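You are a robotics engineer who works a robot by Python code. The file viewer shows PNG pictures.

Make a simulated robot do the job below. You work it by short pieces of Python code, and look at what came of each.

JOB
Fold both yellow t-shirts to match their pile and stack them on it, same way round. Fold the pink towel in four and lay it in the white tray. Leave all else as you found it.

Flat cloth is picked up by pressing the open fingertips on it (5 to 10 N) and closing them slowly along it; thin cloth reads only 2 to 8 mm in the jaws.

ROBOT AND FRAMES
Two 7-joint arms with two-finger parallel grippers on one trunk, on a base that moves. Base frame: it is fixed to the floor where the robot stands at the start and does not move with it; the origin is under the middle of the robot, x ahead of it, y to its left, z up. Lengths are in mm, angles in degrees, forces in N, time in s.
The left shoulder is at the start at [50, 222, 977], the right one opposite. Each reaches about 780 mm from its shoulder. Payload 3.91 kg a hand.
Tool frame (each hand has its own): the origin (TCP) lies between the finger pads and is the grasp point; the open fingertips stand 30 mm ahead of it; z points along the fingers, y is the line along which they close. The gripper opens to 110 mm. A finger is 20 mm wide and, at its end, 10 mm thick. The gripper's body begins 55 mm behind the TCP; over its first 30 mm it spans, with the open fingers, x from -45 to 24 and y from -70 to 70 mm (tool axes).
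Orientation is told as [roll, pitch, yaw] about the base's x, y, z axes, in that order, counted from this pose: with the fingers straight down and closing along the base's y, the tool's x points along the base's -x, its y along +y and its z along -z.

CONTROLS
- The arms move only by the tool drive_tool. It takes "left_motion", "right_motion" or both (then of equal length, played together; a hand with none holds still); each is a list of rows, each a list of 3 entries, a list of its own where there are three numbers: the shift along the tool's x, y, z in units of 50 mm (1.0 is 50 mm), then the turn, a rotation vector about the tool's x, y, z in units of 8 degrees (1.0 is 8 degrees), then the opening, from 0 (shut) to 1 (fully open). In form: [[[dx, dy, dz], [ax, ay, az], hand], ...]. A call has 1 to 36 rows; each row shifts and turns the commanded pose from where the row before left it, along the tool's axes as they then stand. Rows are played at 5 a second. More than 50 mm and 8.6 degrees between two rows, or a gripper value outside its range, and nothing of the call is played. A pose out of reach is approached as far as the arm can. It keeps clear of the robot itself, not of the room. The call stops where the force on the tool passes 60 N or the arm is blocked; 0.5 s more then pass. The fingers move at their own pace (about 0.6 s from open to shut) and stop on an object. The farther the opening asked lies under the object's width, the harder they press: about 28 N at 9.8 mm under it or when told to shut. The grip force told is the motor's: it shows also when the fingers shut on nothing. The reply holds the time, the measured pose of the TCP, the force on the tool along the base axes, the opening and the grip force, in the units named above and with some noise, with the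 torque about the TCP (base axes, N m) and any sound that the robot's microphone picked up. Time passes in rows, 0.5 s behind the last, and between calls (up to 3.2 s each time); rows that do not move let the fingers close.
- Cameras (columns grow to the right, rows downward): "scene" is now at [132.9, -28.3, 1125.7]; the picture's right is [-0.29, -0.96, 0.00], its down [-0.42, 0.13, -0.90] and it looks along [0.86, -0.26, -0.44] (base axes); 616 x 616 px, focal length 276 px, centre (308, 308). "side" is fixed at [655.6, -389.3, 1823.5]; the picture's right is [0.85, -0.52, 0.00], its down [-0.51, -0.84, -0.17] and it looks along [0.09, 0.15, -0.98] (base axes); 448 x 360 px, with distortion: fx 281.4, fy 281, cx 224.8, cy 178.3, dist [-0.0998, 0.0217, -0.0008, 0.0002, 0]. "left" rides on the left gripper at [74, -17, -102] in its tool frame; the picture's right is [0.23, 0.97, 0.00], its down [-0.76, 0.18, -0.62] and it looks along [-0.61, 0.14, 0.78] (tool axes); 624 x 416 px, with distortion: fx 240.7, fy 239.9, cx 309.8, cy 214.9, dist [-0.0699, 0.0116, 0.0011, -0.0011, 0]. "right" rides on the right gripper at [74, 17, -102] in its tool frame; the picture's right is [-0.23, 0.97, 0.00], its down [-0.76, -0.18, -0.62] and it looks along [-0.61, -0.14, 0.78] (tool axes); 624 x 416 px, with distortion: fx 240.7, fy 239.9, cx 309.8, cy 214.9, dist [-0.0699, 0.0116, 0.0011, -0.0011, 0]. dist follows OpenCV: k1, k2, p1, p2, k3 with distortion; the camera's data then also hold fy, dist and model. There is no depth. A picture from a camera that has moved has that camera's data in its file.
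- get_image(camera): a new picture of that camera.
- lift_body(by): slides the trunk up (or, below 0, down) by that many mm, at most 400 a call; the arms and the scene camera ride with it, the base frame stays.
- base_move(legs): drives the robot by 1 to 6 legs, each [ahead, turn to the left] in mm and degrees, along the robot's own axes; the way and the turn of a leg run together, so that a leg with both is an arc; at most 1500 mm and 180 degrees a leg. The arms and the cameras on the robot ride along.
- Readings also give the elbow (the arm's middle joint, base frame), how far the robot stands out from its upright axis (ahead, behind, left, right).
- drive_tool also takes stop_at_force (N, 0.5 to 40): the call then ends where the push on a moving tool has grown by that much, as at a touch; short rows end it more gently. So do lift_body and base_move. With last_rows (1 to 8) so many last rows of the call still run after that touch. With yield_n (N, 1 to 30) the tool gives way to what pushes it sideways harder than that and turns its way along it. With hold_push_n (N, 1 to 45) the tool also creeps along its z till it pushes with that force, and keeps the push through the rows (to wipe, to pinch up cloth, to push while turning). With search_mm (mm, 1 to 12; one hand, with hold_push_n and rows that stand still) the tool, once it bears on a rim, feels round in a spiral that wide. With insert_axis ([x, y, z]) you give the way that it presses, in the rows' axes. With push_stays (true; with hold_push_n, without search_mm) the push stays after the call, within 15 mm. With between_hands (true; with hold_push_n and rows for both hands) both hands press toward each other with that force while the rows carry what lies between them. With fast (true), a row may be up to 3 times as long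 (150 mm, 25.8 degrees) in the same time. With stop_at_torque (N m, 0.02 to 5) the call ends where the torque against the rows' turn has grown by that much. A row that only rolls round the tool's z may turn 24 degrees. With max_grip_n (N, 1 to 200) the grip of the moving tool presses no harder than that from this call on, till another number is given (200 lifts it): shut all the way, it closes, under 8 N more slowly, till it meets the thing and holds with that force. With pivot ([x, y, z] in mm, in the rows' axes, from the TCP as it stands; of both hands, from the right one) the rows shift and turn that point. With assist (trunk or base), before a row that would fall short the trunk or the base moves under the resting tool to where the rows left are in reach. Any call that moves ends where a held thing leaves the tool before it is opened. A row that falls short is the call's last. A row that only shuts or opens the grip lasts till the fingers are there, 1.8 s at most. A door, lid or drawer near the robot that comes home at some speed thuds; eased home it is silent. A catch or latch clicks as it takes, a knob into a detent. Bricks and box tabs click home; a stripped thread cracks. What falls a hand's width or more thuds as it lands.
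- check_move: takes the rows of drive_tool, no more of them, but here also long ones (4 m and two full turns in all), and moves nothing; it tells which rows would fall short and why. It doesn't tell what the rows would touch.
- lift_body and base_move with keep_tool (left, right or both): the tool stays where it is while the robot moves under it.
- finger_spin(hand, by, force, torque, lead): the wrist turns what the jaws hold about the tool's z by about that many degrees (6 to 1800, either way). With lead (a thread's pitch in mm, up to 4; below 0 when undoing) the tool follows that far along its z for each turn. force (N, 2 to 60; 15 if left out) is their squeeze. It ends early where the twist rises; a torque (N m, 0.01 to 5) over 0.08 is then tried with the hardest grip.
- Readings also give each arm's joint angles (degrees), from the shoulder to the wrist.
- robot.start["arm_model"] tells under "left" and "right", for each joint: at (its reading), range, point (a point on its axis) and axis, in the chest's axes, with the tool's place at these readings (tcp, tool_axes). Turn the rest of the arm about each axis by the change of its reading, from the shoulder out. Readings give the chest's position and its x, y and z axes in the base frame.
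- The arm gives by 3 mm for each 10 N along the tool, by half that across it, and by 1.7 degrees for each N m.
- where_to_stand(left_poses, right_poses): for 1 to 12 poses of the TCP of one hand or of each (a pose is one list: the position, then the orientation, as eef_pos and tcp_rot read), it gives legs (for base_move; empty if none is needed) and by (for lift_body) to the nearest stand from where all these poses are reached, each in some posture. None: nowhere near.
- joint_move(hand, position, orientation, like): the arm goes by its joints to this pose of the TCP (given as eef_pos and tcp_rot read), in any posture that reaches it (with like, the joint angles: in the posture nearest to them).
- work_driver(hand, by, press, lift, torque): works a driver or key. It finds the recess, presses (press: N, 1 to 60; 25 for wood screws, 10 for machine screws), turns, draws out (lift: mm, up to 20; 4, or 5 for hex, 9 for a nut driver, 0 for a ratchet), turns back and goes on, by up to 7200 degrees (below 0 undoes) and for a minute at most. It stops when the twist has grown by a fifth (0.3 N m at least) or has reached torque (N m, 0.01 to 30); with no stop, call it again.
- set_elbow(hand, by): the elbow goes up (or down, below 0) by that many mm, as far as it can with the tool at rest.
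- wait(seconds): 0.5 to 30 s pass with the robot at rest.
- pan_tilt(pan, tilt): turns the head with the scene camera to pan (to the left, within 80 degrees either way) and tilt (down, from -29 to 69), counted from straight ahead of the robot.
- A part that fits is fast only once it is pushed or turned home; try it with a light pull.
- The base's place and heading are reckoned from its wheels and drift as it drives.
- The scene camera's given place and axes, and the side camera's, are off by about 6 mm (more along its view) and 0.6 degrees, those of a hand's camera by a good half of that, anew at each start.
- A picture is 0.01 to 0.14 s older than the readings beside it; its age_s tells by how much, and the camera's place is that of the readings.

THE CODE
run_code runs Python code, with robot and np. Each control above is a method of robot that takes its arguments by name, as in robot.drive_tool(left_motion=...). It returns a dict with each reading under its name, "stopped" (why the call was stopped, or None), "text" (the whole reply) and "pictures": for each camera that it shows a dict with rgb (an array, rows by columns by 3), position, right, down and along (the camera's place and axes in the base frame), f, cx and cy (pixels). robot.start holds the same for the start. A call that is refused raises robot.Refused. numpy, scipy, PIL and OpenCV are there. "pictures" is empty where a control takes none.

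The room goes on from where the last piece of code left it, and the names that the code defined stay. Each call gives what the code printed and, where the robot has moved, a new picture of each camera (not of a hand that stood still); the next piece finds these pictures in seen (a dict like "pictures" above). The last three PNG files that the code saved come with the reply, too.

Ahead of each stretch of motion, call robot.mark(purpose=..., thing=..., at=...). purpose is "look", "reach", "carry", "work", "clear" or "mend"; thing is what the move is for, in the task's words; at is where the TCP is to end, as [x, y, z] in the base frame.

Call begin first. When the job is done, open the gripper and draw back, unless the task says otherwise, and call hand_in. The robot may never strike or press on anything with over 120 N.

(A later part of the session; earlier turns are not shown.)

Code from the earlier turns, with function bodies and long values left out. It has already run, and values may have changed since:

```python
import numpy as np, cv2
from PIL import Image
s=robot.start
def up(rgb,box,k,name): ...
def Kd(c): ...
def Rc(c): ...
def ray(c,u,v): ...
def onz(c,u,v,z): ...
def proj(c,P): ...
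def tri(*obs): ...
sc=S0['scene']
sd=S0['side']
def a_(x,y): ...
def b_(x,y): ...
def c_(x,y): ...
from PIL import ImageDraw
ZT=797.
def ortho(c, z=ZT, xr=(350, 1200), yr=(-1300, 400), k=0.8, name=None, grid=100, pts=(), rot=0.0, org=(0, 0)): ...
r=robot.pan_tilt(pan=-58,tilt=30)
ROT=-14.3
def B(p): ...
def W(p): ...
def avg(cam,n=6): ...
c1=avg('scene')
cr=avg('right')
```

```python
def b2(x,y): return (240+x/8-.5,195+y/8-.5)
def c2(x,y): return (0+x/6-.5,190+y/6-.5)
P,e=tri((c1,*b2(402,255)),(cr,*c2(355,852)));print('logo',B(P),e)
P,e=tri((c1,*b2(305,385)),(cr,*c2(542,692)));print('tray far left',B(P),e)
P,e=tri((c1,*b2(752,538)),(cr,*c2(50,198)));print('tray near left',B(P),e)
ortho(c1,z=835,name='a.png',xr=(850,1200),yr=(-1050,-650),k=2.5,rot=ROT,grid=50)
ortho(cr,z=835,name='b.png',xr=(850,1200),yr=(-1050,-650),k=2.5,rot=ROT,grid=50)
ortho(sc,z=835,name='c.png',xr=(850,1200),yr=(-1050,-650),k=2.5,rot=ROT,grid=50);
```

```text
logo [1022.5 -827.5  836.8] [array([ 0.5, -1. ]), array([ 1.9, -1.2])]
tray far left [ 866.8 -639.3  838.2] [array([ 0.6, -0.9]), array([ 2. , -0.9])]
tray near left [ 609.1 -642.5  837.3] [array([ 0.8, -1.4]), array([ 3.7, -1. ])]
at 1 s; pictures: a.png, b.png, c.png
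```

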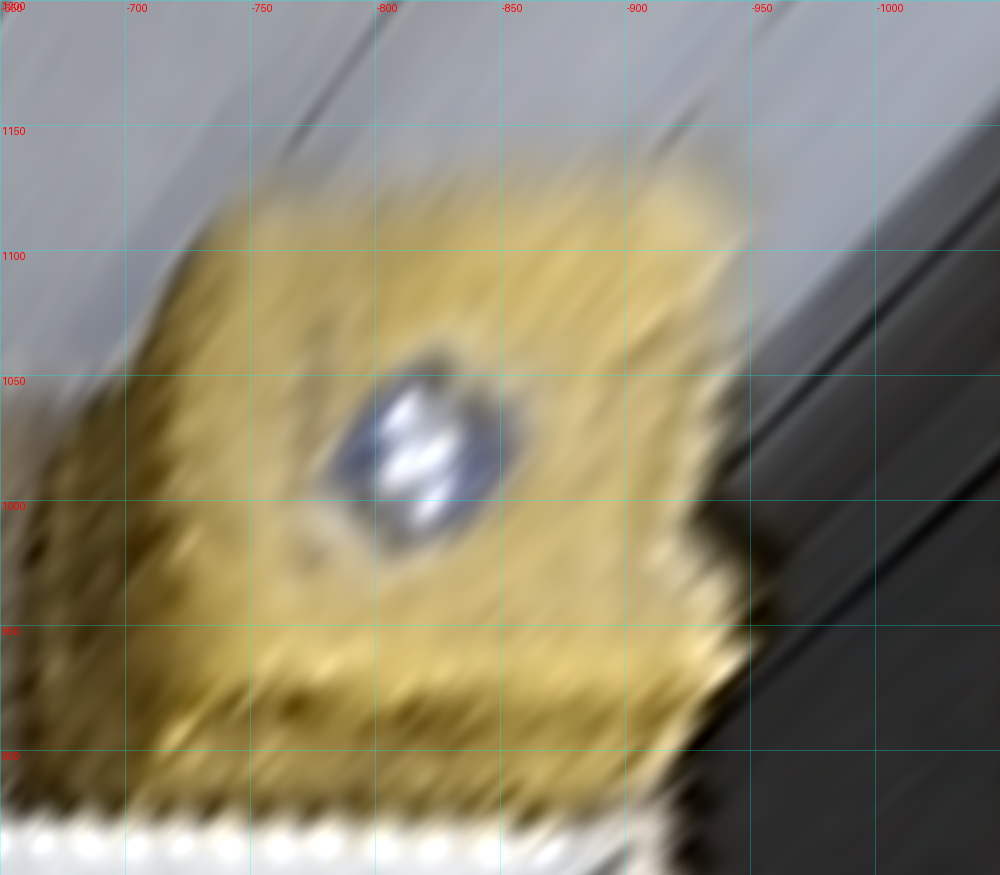

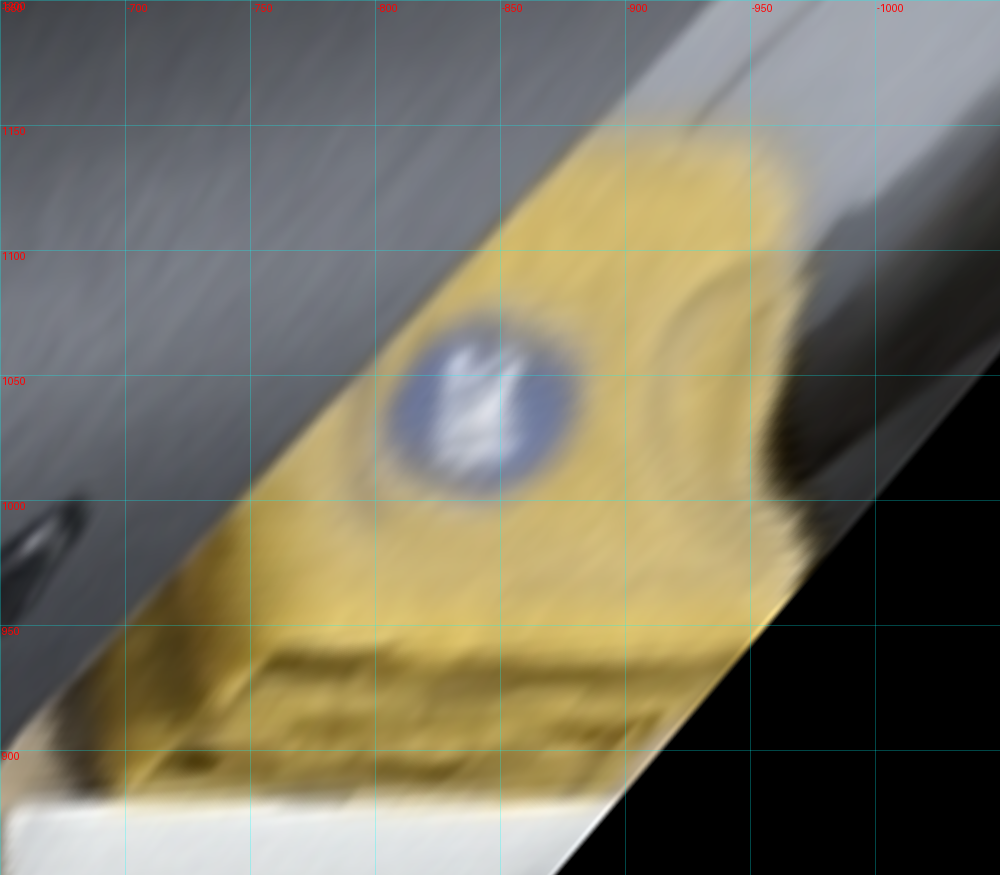

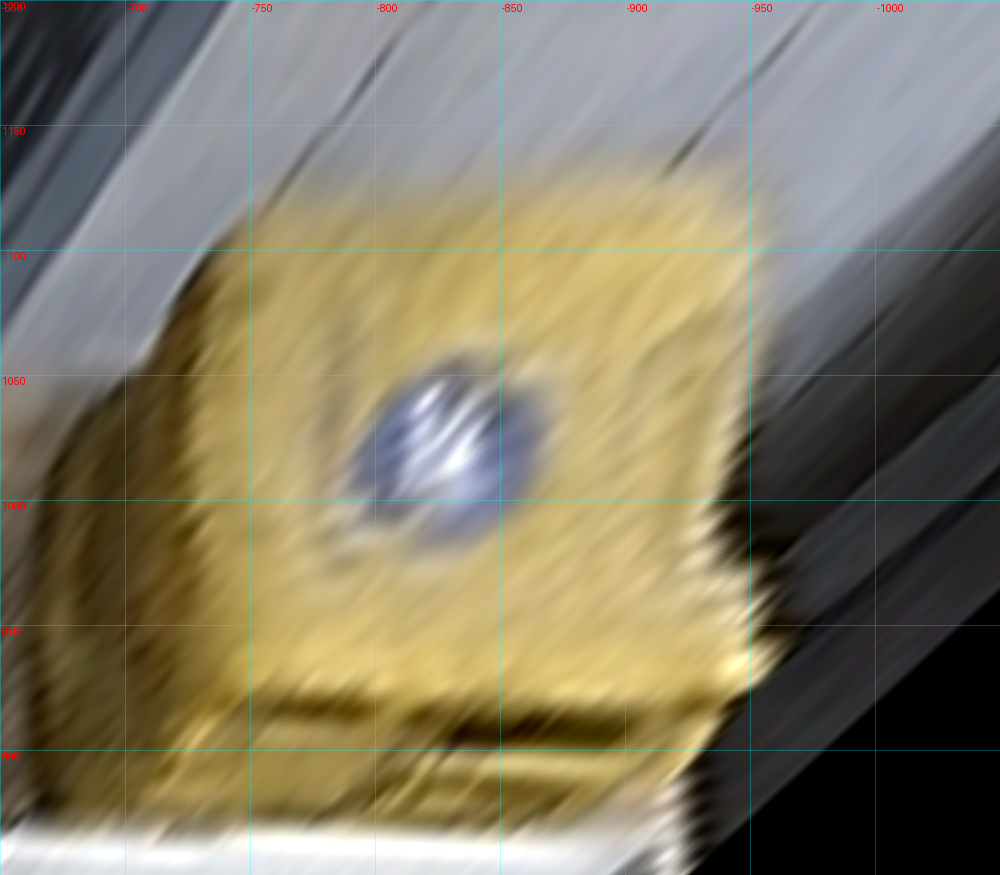

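```python
cs=avg('side',10)
up(cs['rgb'],(0,40,200,360),4,'a.png')
from scipy.spatial.transform import Rotation as Rot
from scipy.optimize import least_squares
AM=s['arm_model']
R0=np.diag([-1.,1,-1])
def rpy2R(rpy): return Rot.from_euler('xyz',rpy,degrees=True).as_matrix()@R0
def R2rpy(R): return Rot.from_matrix(R@R0.T).as_euler('xyz',degrees=True)
def rodr(a,t):
    a=np.array(a,float);a/=np.linalg.norm(a);K=np.array([[0,-a[2],a[1]],[a[2],0,-a[0]],[-a[1],a[0],0]])
    return np.eye(3)+np.sin(t)*K+(1-np.cos(t))*K@K
def fk(h,q):
    m=AM[h];R=np.eye(3);t=np.zeros(3);pts=[]
    for i in range(7):
        p=np.array(m['point'][i]); pts.append(R@p+t)
        Ri=rodr(m['axis'][i],np.radians(q[i]-m['at'][i]))
        t=R@(p-Ri@p)+t; R=R@Ri
    return R@np.array(m['tcp'])+t, R@np.array(m['tool_axes']).T, np.array(pts)
for h in AM:
    p,R,pts=fk(h,AM[h]['at']);print(p,R2rpy(R))
    for e in (2,10,20,40,76,144):
        q=list(AM[h]['at']);q[3]=e;p,R,pts=fk(h,q);print(e,np.linalg.norm(pts[5]-pts[1]))
print(fk('left',[0,0,0,2,0,0,0]))
print(fk('right',[0,0,0,2,0,0,0]))
for z in (50,200,800,950):
    print(z,[onz(cs,u,v,z) for u,v in [(100,190),(125,250),(22,215),(42,255),(30,245),(10,190)]])
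```

```text
[470.1 133.4  38.3] [-0.1 -0.  -0. ]
2 586.2366708025654
10 586.8768654777454
20 583.6584172698433
40 563.957626613129
76 486.0647583410474
144 219.0819415389839
[ 381.6 -229.    52. ] [-0.1  0.   0.1]
2 586.2675844051332
10 586.9165589396698
20 583.7087634458701
40 564.0278952841433
76 486.16453414505764
144 219.20424853765678
(array([  66.7,  222.3, -776. ]), array([[-1.,  0.,  0.],
       [ 0.,  1.,  0.],
       [-0.,  0., -1.]]), array([[  50. ,  157.8,    0. ],
       [  50. ,  222.2,    0. ],
       [  50. ,  222.2,  -89.3],
       [  70. ,  222.3, -297.7],
       [  53.3,  222.3, -390.5],
       [  60.1,  222.3, -586.1],
       [  62. ,  222.3, -641.1]]))
(array([  66.6, -222. , -776.1]), array([[-1., -0.,  0.],
       [-0.,  1.,  0.],
       [-0.,  0., -1.]]), array([[  50. , -157.8,    0. ],
       [  50. , -222.2,    0. ],
       [  50. , -222.2,  -89.3],
       [  70. , -222.2, -297.6],
       [  53.2, -222.1, -390.4],
       [  60. , -222.1, -586.2],
       [  62. , -222.1, -641.1]]))
50 [array([ 88.3, 234. ,  50. ]), array([  50.3, -185.5,   50. ]), array([-451. ,  364.5,   50. ]), array([-441. ,   61.5,   50. ]), array([-485.5,  159.8,   50. ]), array([-457.5,  562.7,   50. ])]
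200 [array([136.2, 181.3, 200. ]), array([ 101.5, -202.8,  200. ]), array([-357.4,  300.7,  200. ]), array([-348.2,   23.4,  200. ]), array([-389. ,  113.4,  200. ]), array([-363.3,  482.2,  200. ])]
800 [array([328.2, -29.6, 800. ]), array([ 306.3, -271.7,  800. ]), array([ 17. ,  45.7, 800. ]), array([  22.8, -129.2,  800. ]), array([ -3. , -72.4, 800. ]), array([ 13.2, 160.1, 800. ])]
950 [array([376.2, -82.3, 950. ]), array([ 357.5, -288.9,  950. ]), array([110.6, -18.1, 950. ]), array([ 115.5, -167.3,  950. ]), array([  93.6, -118.8,  950. ]), array([107.4,  79.6, 950. ])]
at 1 s; pictures: a.png
```

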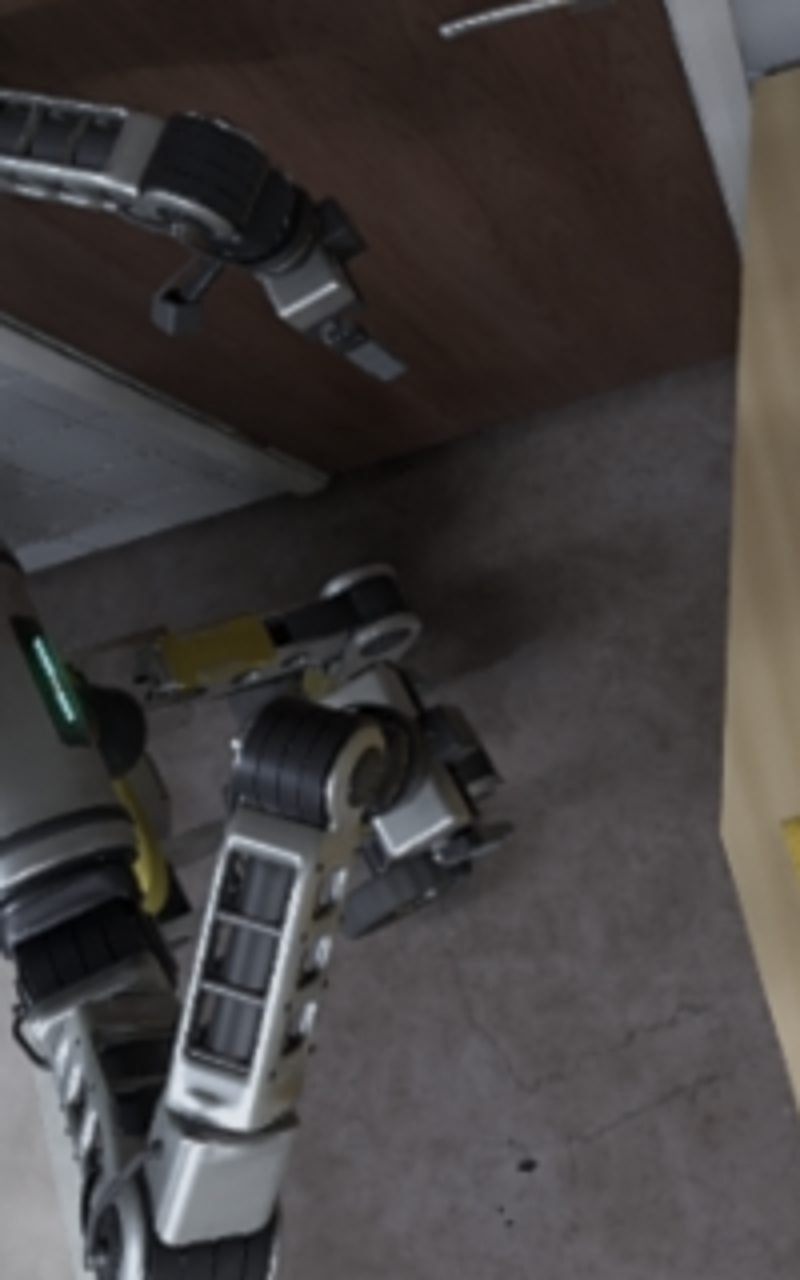

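```python
ST={}
def upd(r):
    for k,v in r.items():
        if k not in ('pictures','text'): ST[k]=v
    return r
def stance():
    x,y,h=ST['robot x, y, heading']; b=B([x,y,0]); return np.array([b[0],b[1],h-ROT])
def show(r=None):
    if r is not None: upd(r)
    print('t',ST['time_s'],'stop',ST.get('stopped'),'stance',stance(),'chest z',ST['chest position'][2])
    for h in ('left','right'):
        print(' ',h,'p',B(ST[h+'_eef_pos']),'rpyB',R2rpy(RW2B@rpy2R(ST[h+'_tcp_rot'])),'F',B(ST[h+'_ft_force']),'gap',ST[h+'_finger_gap'],'gf',ST[h+'_finger_force'],'elb',B(ST[h+'_elbow']),'q',np.round(ST[h+'_joint angles']))
RW2B=Rot.from_euler('z',-ROT,degrees=True).as_matrix()
robot.mark(purpose="reach",thing="flat yellow t-shirt",at=W([813,-443,1029]).tolist())
r=robot.lift_body(by=130,keep_tool='both'); show(r)
r=robot.base_move(legs=[[0,-62.8],[440,0]]); show(r); print(r['text'])
cs=avg('side',6)
up(cs['rgb'],(0,100,300,360),4,'a.png')
```

```text
t 3.9 stop None stance [-2.  -0.4 14.2] chest z 1105.9
  left p [ 422.7  245.4 1013.9] rpyB [ 0.   0.  14.3] F [ 1.2  0.2 -0.1] gap 110.0 gf 0.1 elb [ 187.1  407.8 1244. ] q [ 123.   28. -118.   91.  -61.   80. -128.]
  right p [ 426.2 -127.8 1027.6] rpyB [-0.1  0.1 14.4] F [1.4 0.6 0.5] gap 110.0 gf 0.1 elb [ 289.4 -378.2 1260. ] q [ 142.   49. -132.  115.  -60.   80. -130.]
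t 9.7 stop None stance [ 297.5 -306.9  -46.5] chest z 1105.8
  left p [ 718.6 -558.5 1015.5] rpyB [ -0.1  -0.1 -46.4] F [ 0.2 -0.5 -0.5] gap 110.0 gf 0.1 elb [ 744.6 -273.6 1245. ] q [ 123.   28. -118.   91.  -61.   80. -128.]
  right p [ 395.4 -745.2 1029. ] rpyB [ -0.1   0.  -46.2] F [ 1.3 -3.3  0.2] gap 110.0 gf 0.0 elb [ 110.2 -748.  1260. ] q [ 142.   49. -132.  114.  -60.   80. -130.]
time_s: 9.7
left_eef_pos: [558.4, -718.7, 1015.5]
left_tcp_rot: [-0.1, -0.1, -60.7]
left_ft_force: [0.1, -0.5, -0.5]
left_wrist_torque: [0.07, -0.05, -0.01]
left_finger_gap: 110.0
left_finger_force: 0.1
left_joint angles: [122.9, 28.5, -118.0, 90.6, -61.1, 80.2, -127.7]
left_elbow: [654.0, -449.0, 1245.0]
right_eef_pos: [199.1, -819.8, 1029.0]
right_tcp_rot: [-0.1, 0.0, -60.5]
right_ft_force: [0.4, -3.5, 0.2]
right_wrist_torque: [0.57, -0.09, 0.12]
right_finger_gap: 110.0
right_finger_force: 0.0
right_joint angles: [142.1, 49.2, -131.5, 114.4, -60.4, 79.9, -129.7]
right_elbow: [-78.0, -752.0, 1260.0]
trunk travel left (down, up): [-348.0, 135.0]
robot x, y, heading: [212.5, -370.9, -60.8]
stands out: [520.0, 290.0, 420.0, 510.0]
chest position: [211.6, -374.5, 1105.8]
chest axes: [[0.4903, -0.8716, 0.0001], [0.8716, 0.4903, 0.0], [-0.0001, 0.0001, 1.0]]
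head pan, tilt: [-58.1, 29.9]
at 10 s; pictures: scene, right, left, side, a.png
```

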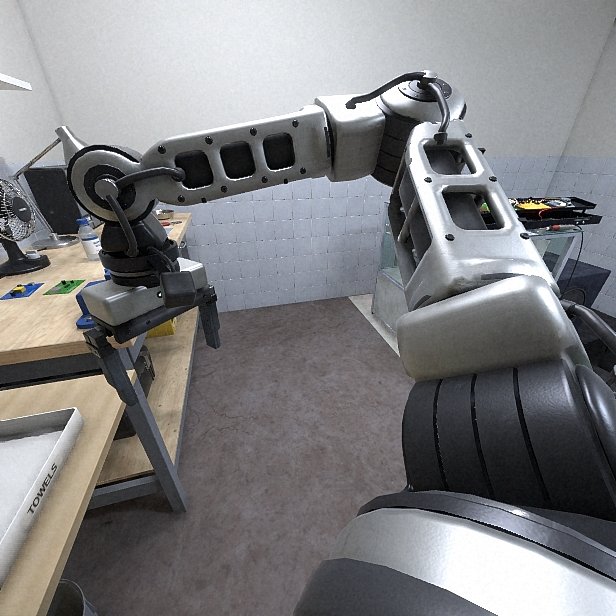

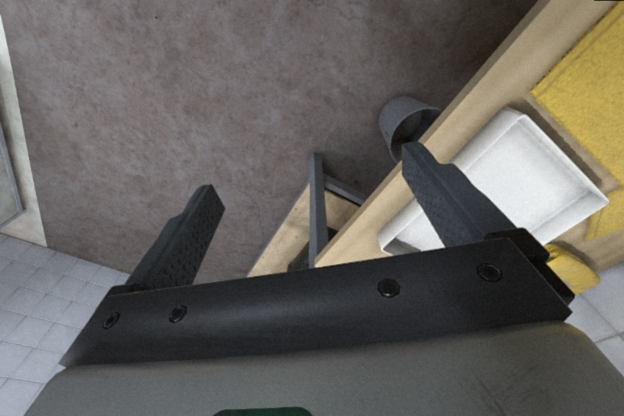

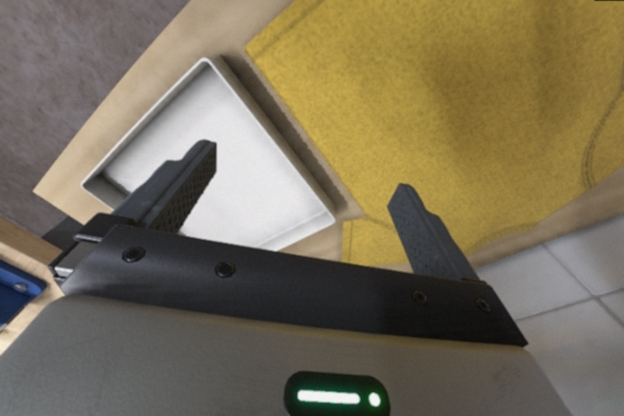

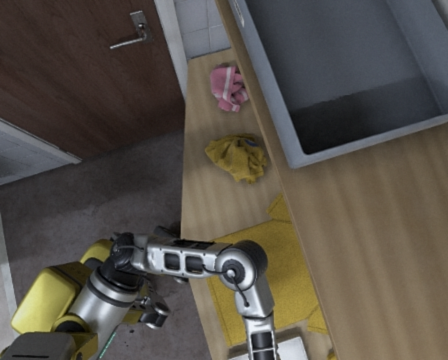

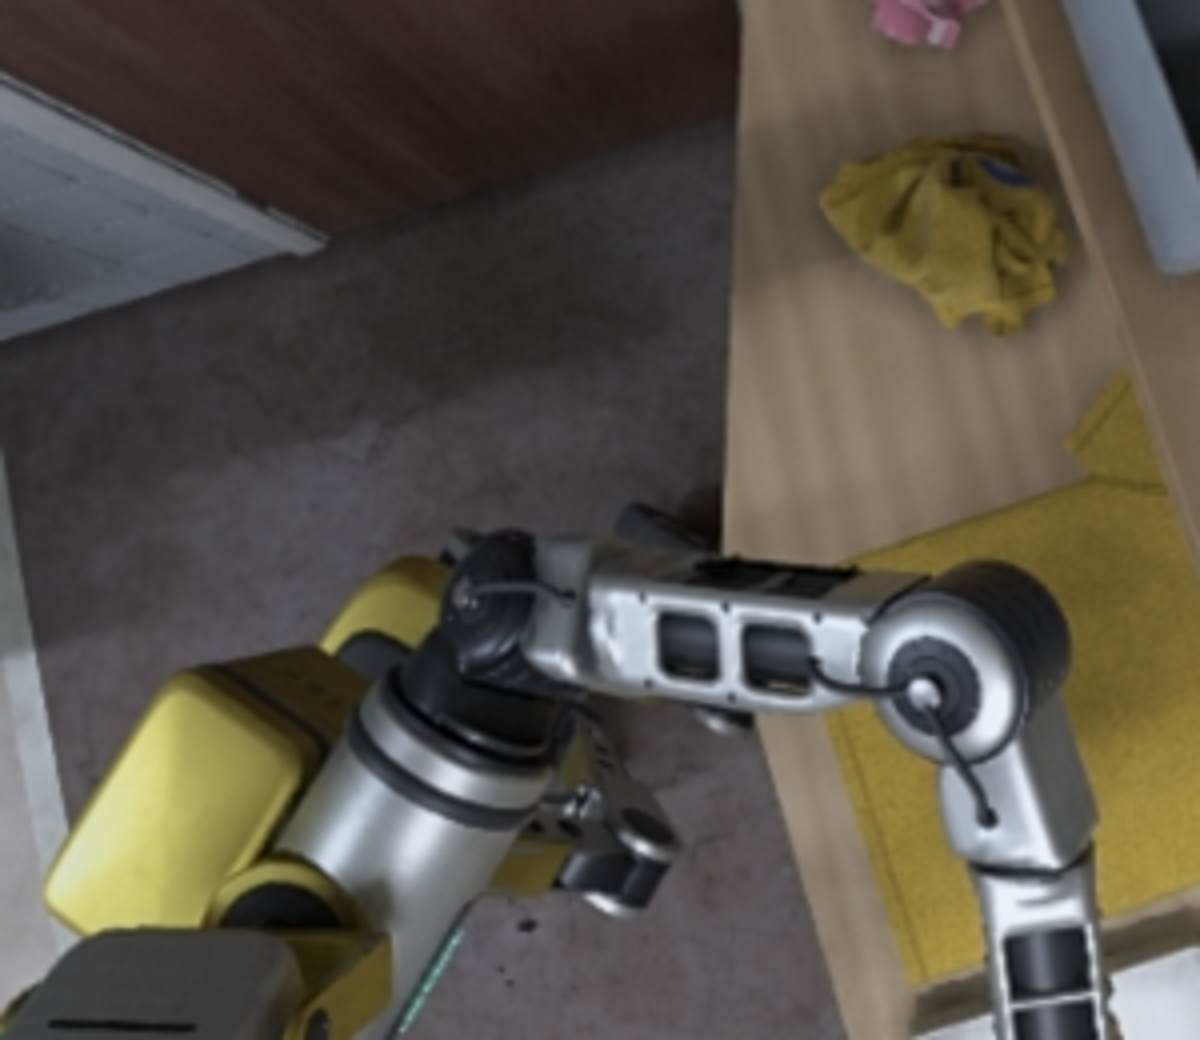

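```python
cl=avg('left')
ortho(cl,name='a.png',xr=(500,1200),yr=(-1100,-50),k=1.25,rot=ROT,grid=50)
ortho(cs,name='b.png',xr=(500,1200),yr=(-1100,-50),k=1.25,rot=ROT,grid=50)
st=stance()
def inrob(P):
    b=B(P); a=np.radians(st[2]); d=b[:2]-st[:2]
    return np.array([d[0]*np.cos(a)+d[1]*np.sin(a),-d[0]*np.sin(a)+d[1]*np.cos(a),b[2]])
for nm,(u,v),zs in [('knee',(665,850),(400,500,600,700,800)),('hip',(400,560),(700,800,900)),('wheel',(630,510),(100,200)),('chest led',(440,970),(1050,1100,1150)),('back',(50,890),(1100,1200)),('thing',(730,725),(100,300,500,700))]:
    print(nm,[inrob(onz(cs,u/4,100+v/4,z)) for z in zs])
```

```text
knee [array([ 186.4, -120.6,  400. ]), array([189.6, -85.6, 500. ]), array([192.8, -50.6, 600. ]), array([196. , -15.6, 700. ]), array([199.2,  19.4, 800. ])]
hip [array([-176.9,   87.3,  700. ]), array([-140.5,  113.2,  800. ]), array([-104.1,  139.1,  900. ])]
wheel [array([-124.9,  177.1,  100. ]), array([-104.2,  188.7,  200. ])]
chest led [array([ 117.3,  -38.3, 1050. ]), array([ 124.7,  -11.4, 1100. ]), array([ 132.1,   15.5, 1150. ])]
back [array([-121.7, -109.3, 1100. ]), array([ -72.8,  -41.9, 1200. ])]
thing [array([168.8, -20.8, 100. ]), array([176.1,  25.5, 300. ]), array([183.5,  71.7, 500. ]), array([190.8, 118. , 700. ])]
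at 10 s; pictures: a.png, b.png
```

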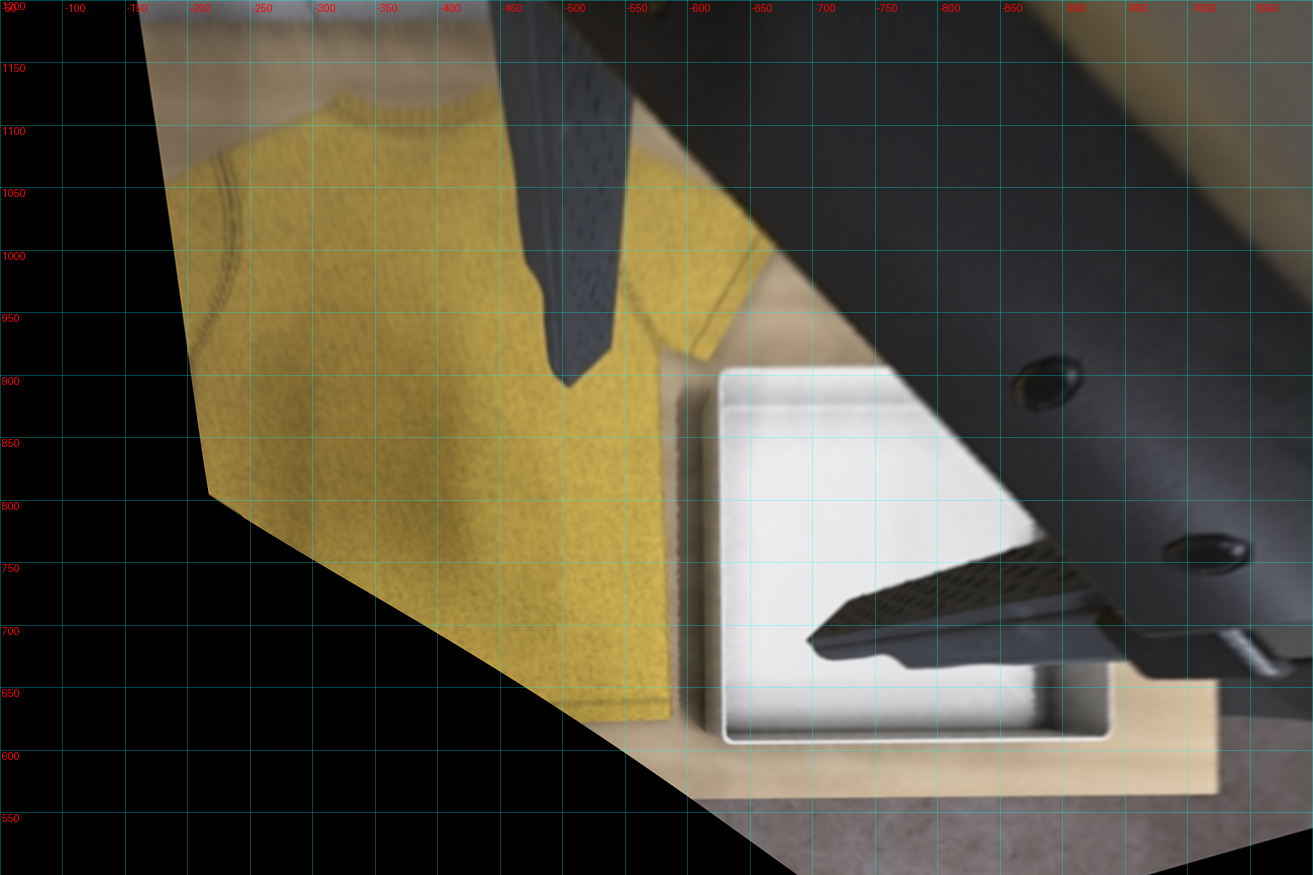

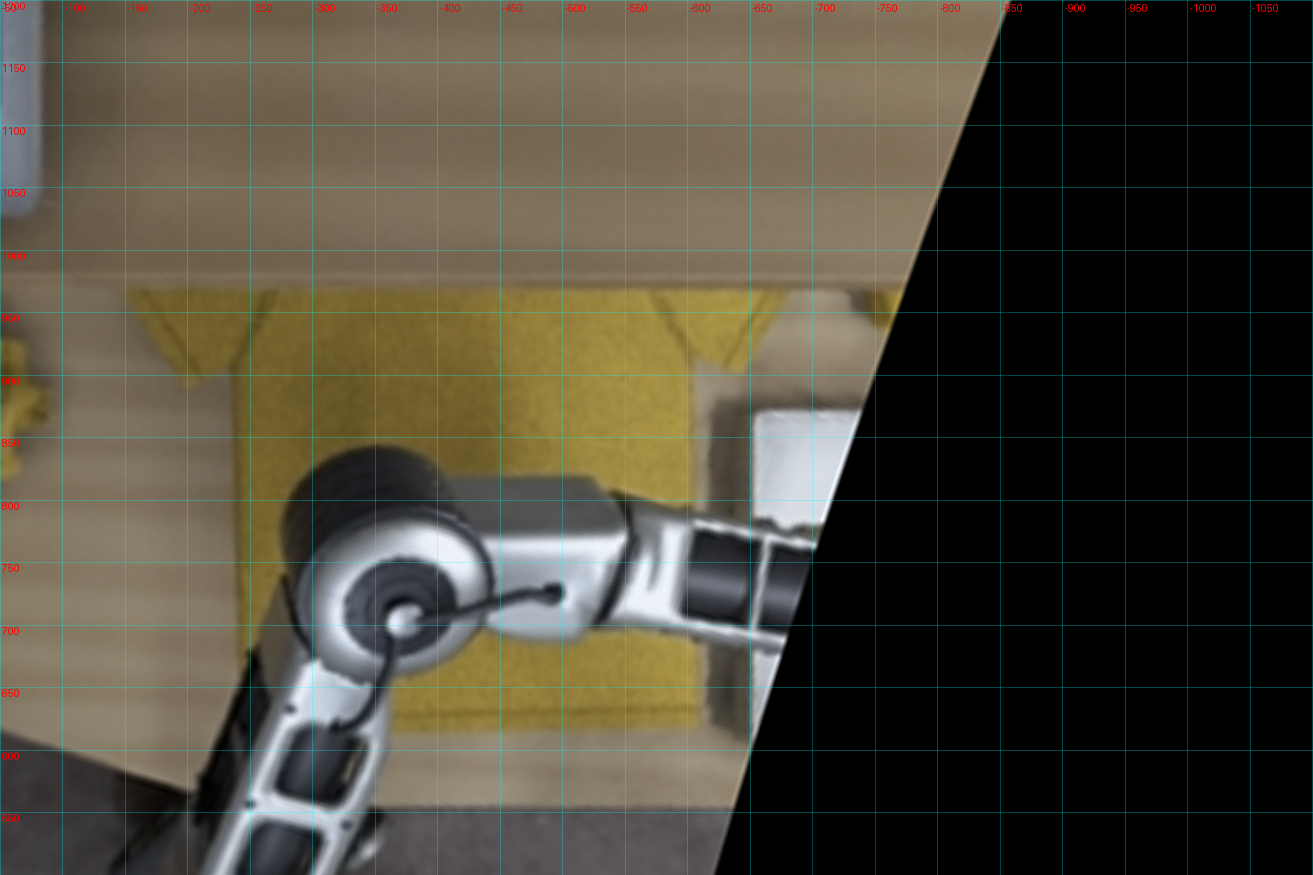

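```python
robot.mark(purpose="reach",thing="flat yellow t-shirt",at=W([813,-423,1029]).tolist())
r=robot.pan_tilt(pan=-18,tilt=44); upd(r)
c2a=avg('scene')
r=robot.base_move(legs=[[115,0]]); show(r)
c2b=avg('scene'); cl2=avg('left'); cr2=avg('right')
ortho(c2a,z=837,name='a.png',xr=(850,1200),yr=(-1050,-650),k=2.5,rot=ROT,grid=50)
ortho(c2b,z=837,name='b.png',xr=(850,1200),yr=(-1050,-650),k=2.5,rot=ROT,grid=50);
```

```text
t 12.7 stop None stance [ 374.8 -394.2  -46.3] chest z 1105.8
  left p [ 797.  -640.9 1015. ] rpyB [ -0.1   0.  -46.4] F [ 0.9 -1.5  0.2] gap 110.0 gf 0.0 elb [ 822.4 -355.9 1245. ] q [ 123.   28. -118.   90.  -61.   80. -128.]
  right p [ 473.8 -827.4 1028.7] rpyB [ -0.1   0.  -46.2] F [-0.4 -2.5  0.6] gap 110.0 gf 0.0 elb [ 187.9 -830.3 1260. ] q [ 142.   49. -132.  114.  -60.   80. -130.]
at 13 s; pictures: scene, right, left, side, a.png, b.png
```

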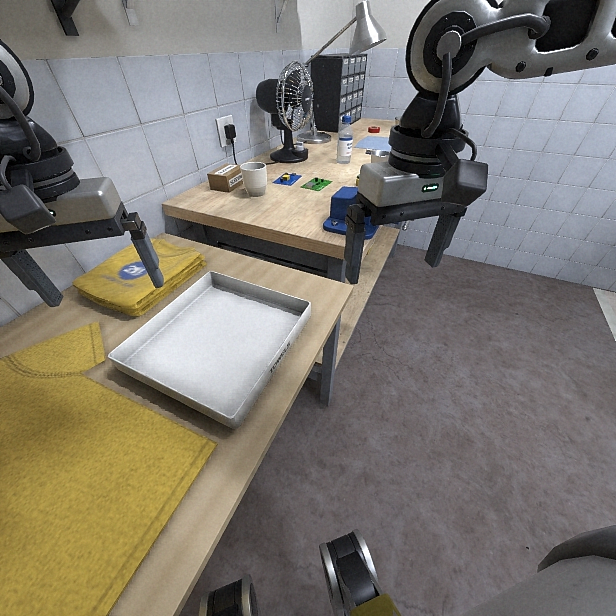

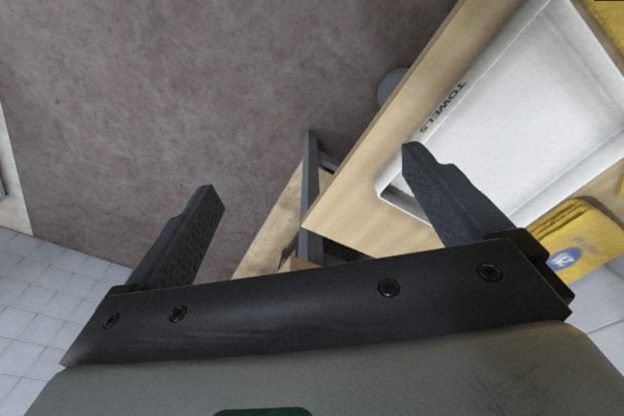

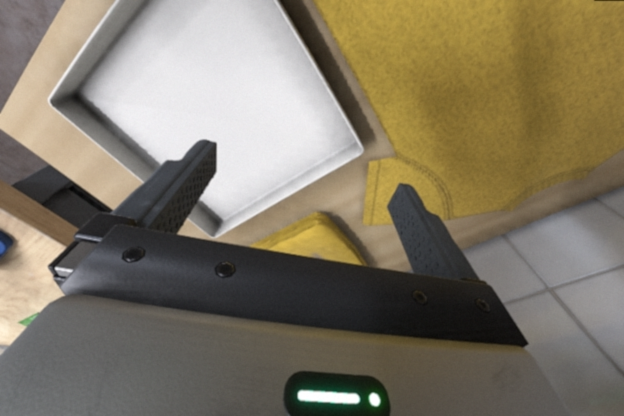

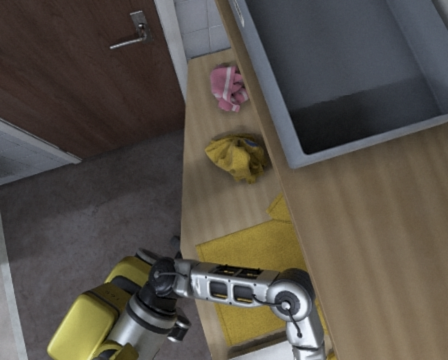

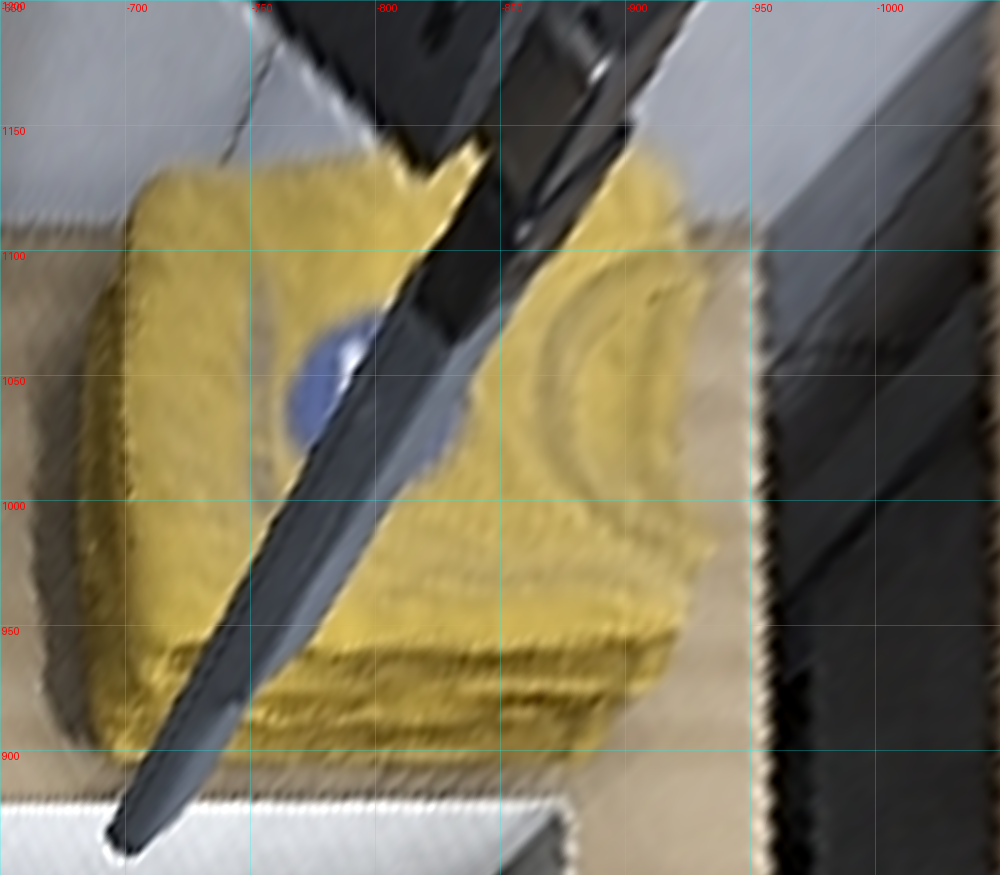

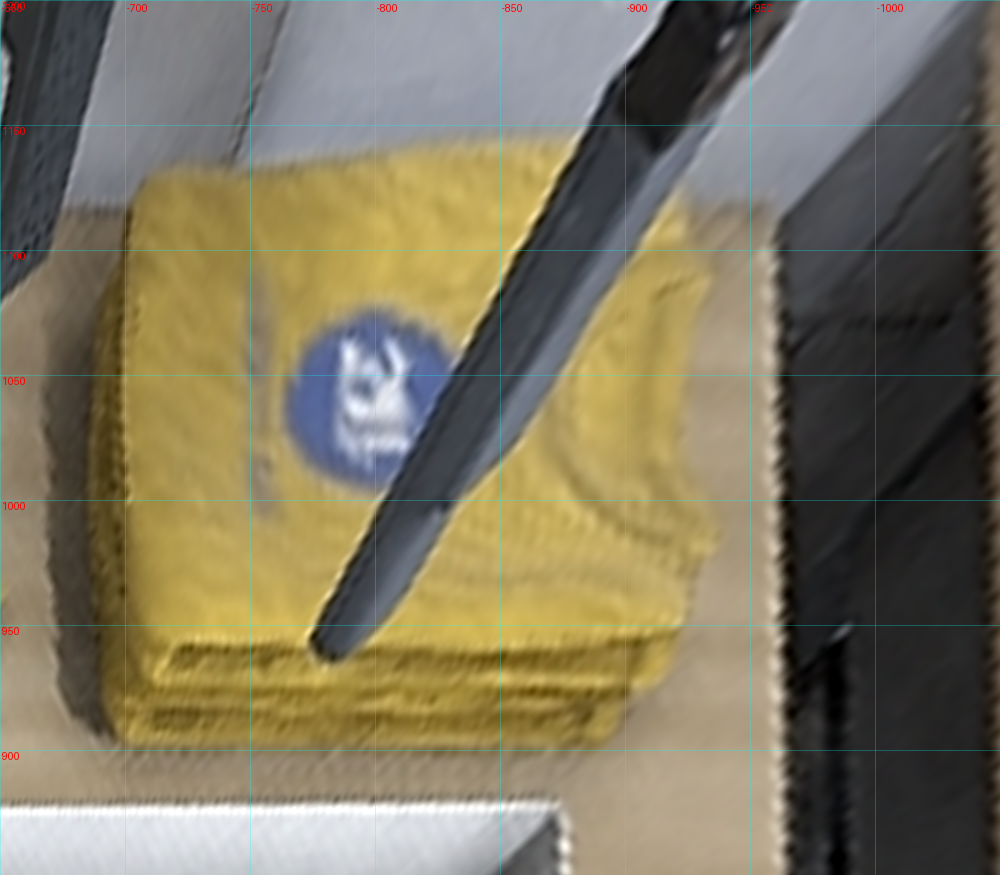

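```python
r=robot.base_move(legs=[[0,73]]); show(r)
c3=avg('scene'); cl3=avg('left'); cr3=avg('right')
ortho(c3,name='a.png',xr=(550,1200),yr=(-750,-50),k=1.6,rot=ROT,grid=50)
ortho(cr3,name='b.png',xr=(550,1200),yr=(-750,-50),k=1.6,rot=ROT,grid=50)
ortho(cl3,name='c.png',xr=(550,1200),yr=(-450,250),k=1.6,rot=ROT,grid=50);
```

```text
t 16.3 stop None stance [ 376.7 -392.7   26.3] chest z 1105.8
  left p [ 738.3  -64.6 1015.3] rpyB [-0.1  0.  26.3] F [0.8 0.8 0.5] gap 110.0 gf 0.1 elb [ 473.5   45.4 1244. ] q [ 123.   29. -118.   90.  -61.   80. -128.]
  right p [ 819.9 -429.  1028.9] rpyB [-0.1  0.  26.4] F [ 2.1 -1.3  0.6] gap 110.0 gf 0.2 elb [ 737.4 -702.6 1260. ] q [ 142.   49. -131.  114.  -60.   80. -130.]
at 16 s; pictures: scene, right, left, side, a.png, b.png, c.png
```

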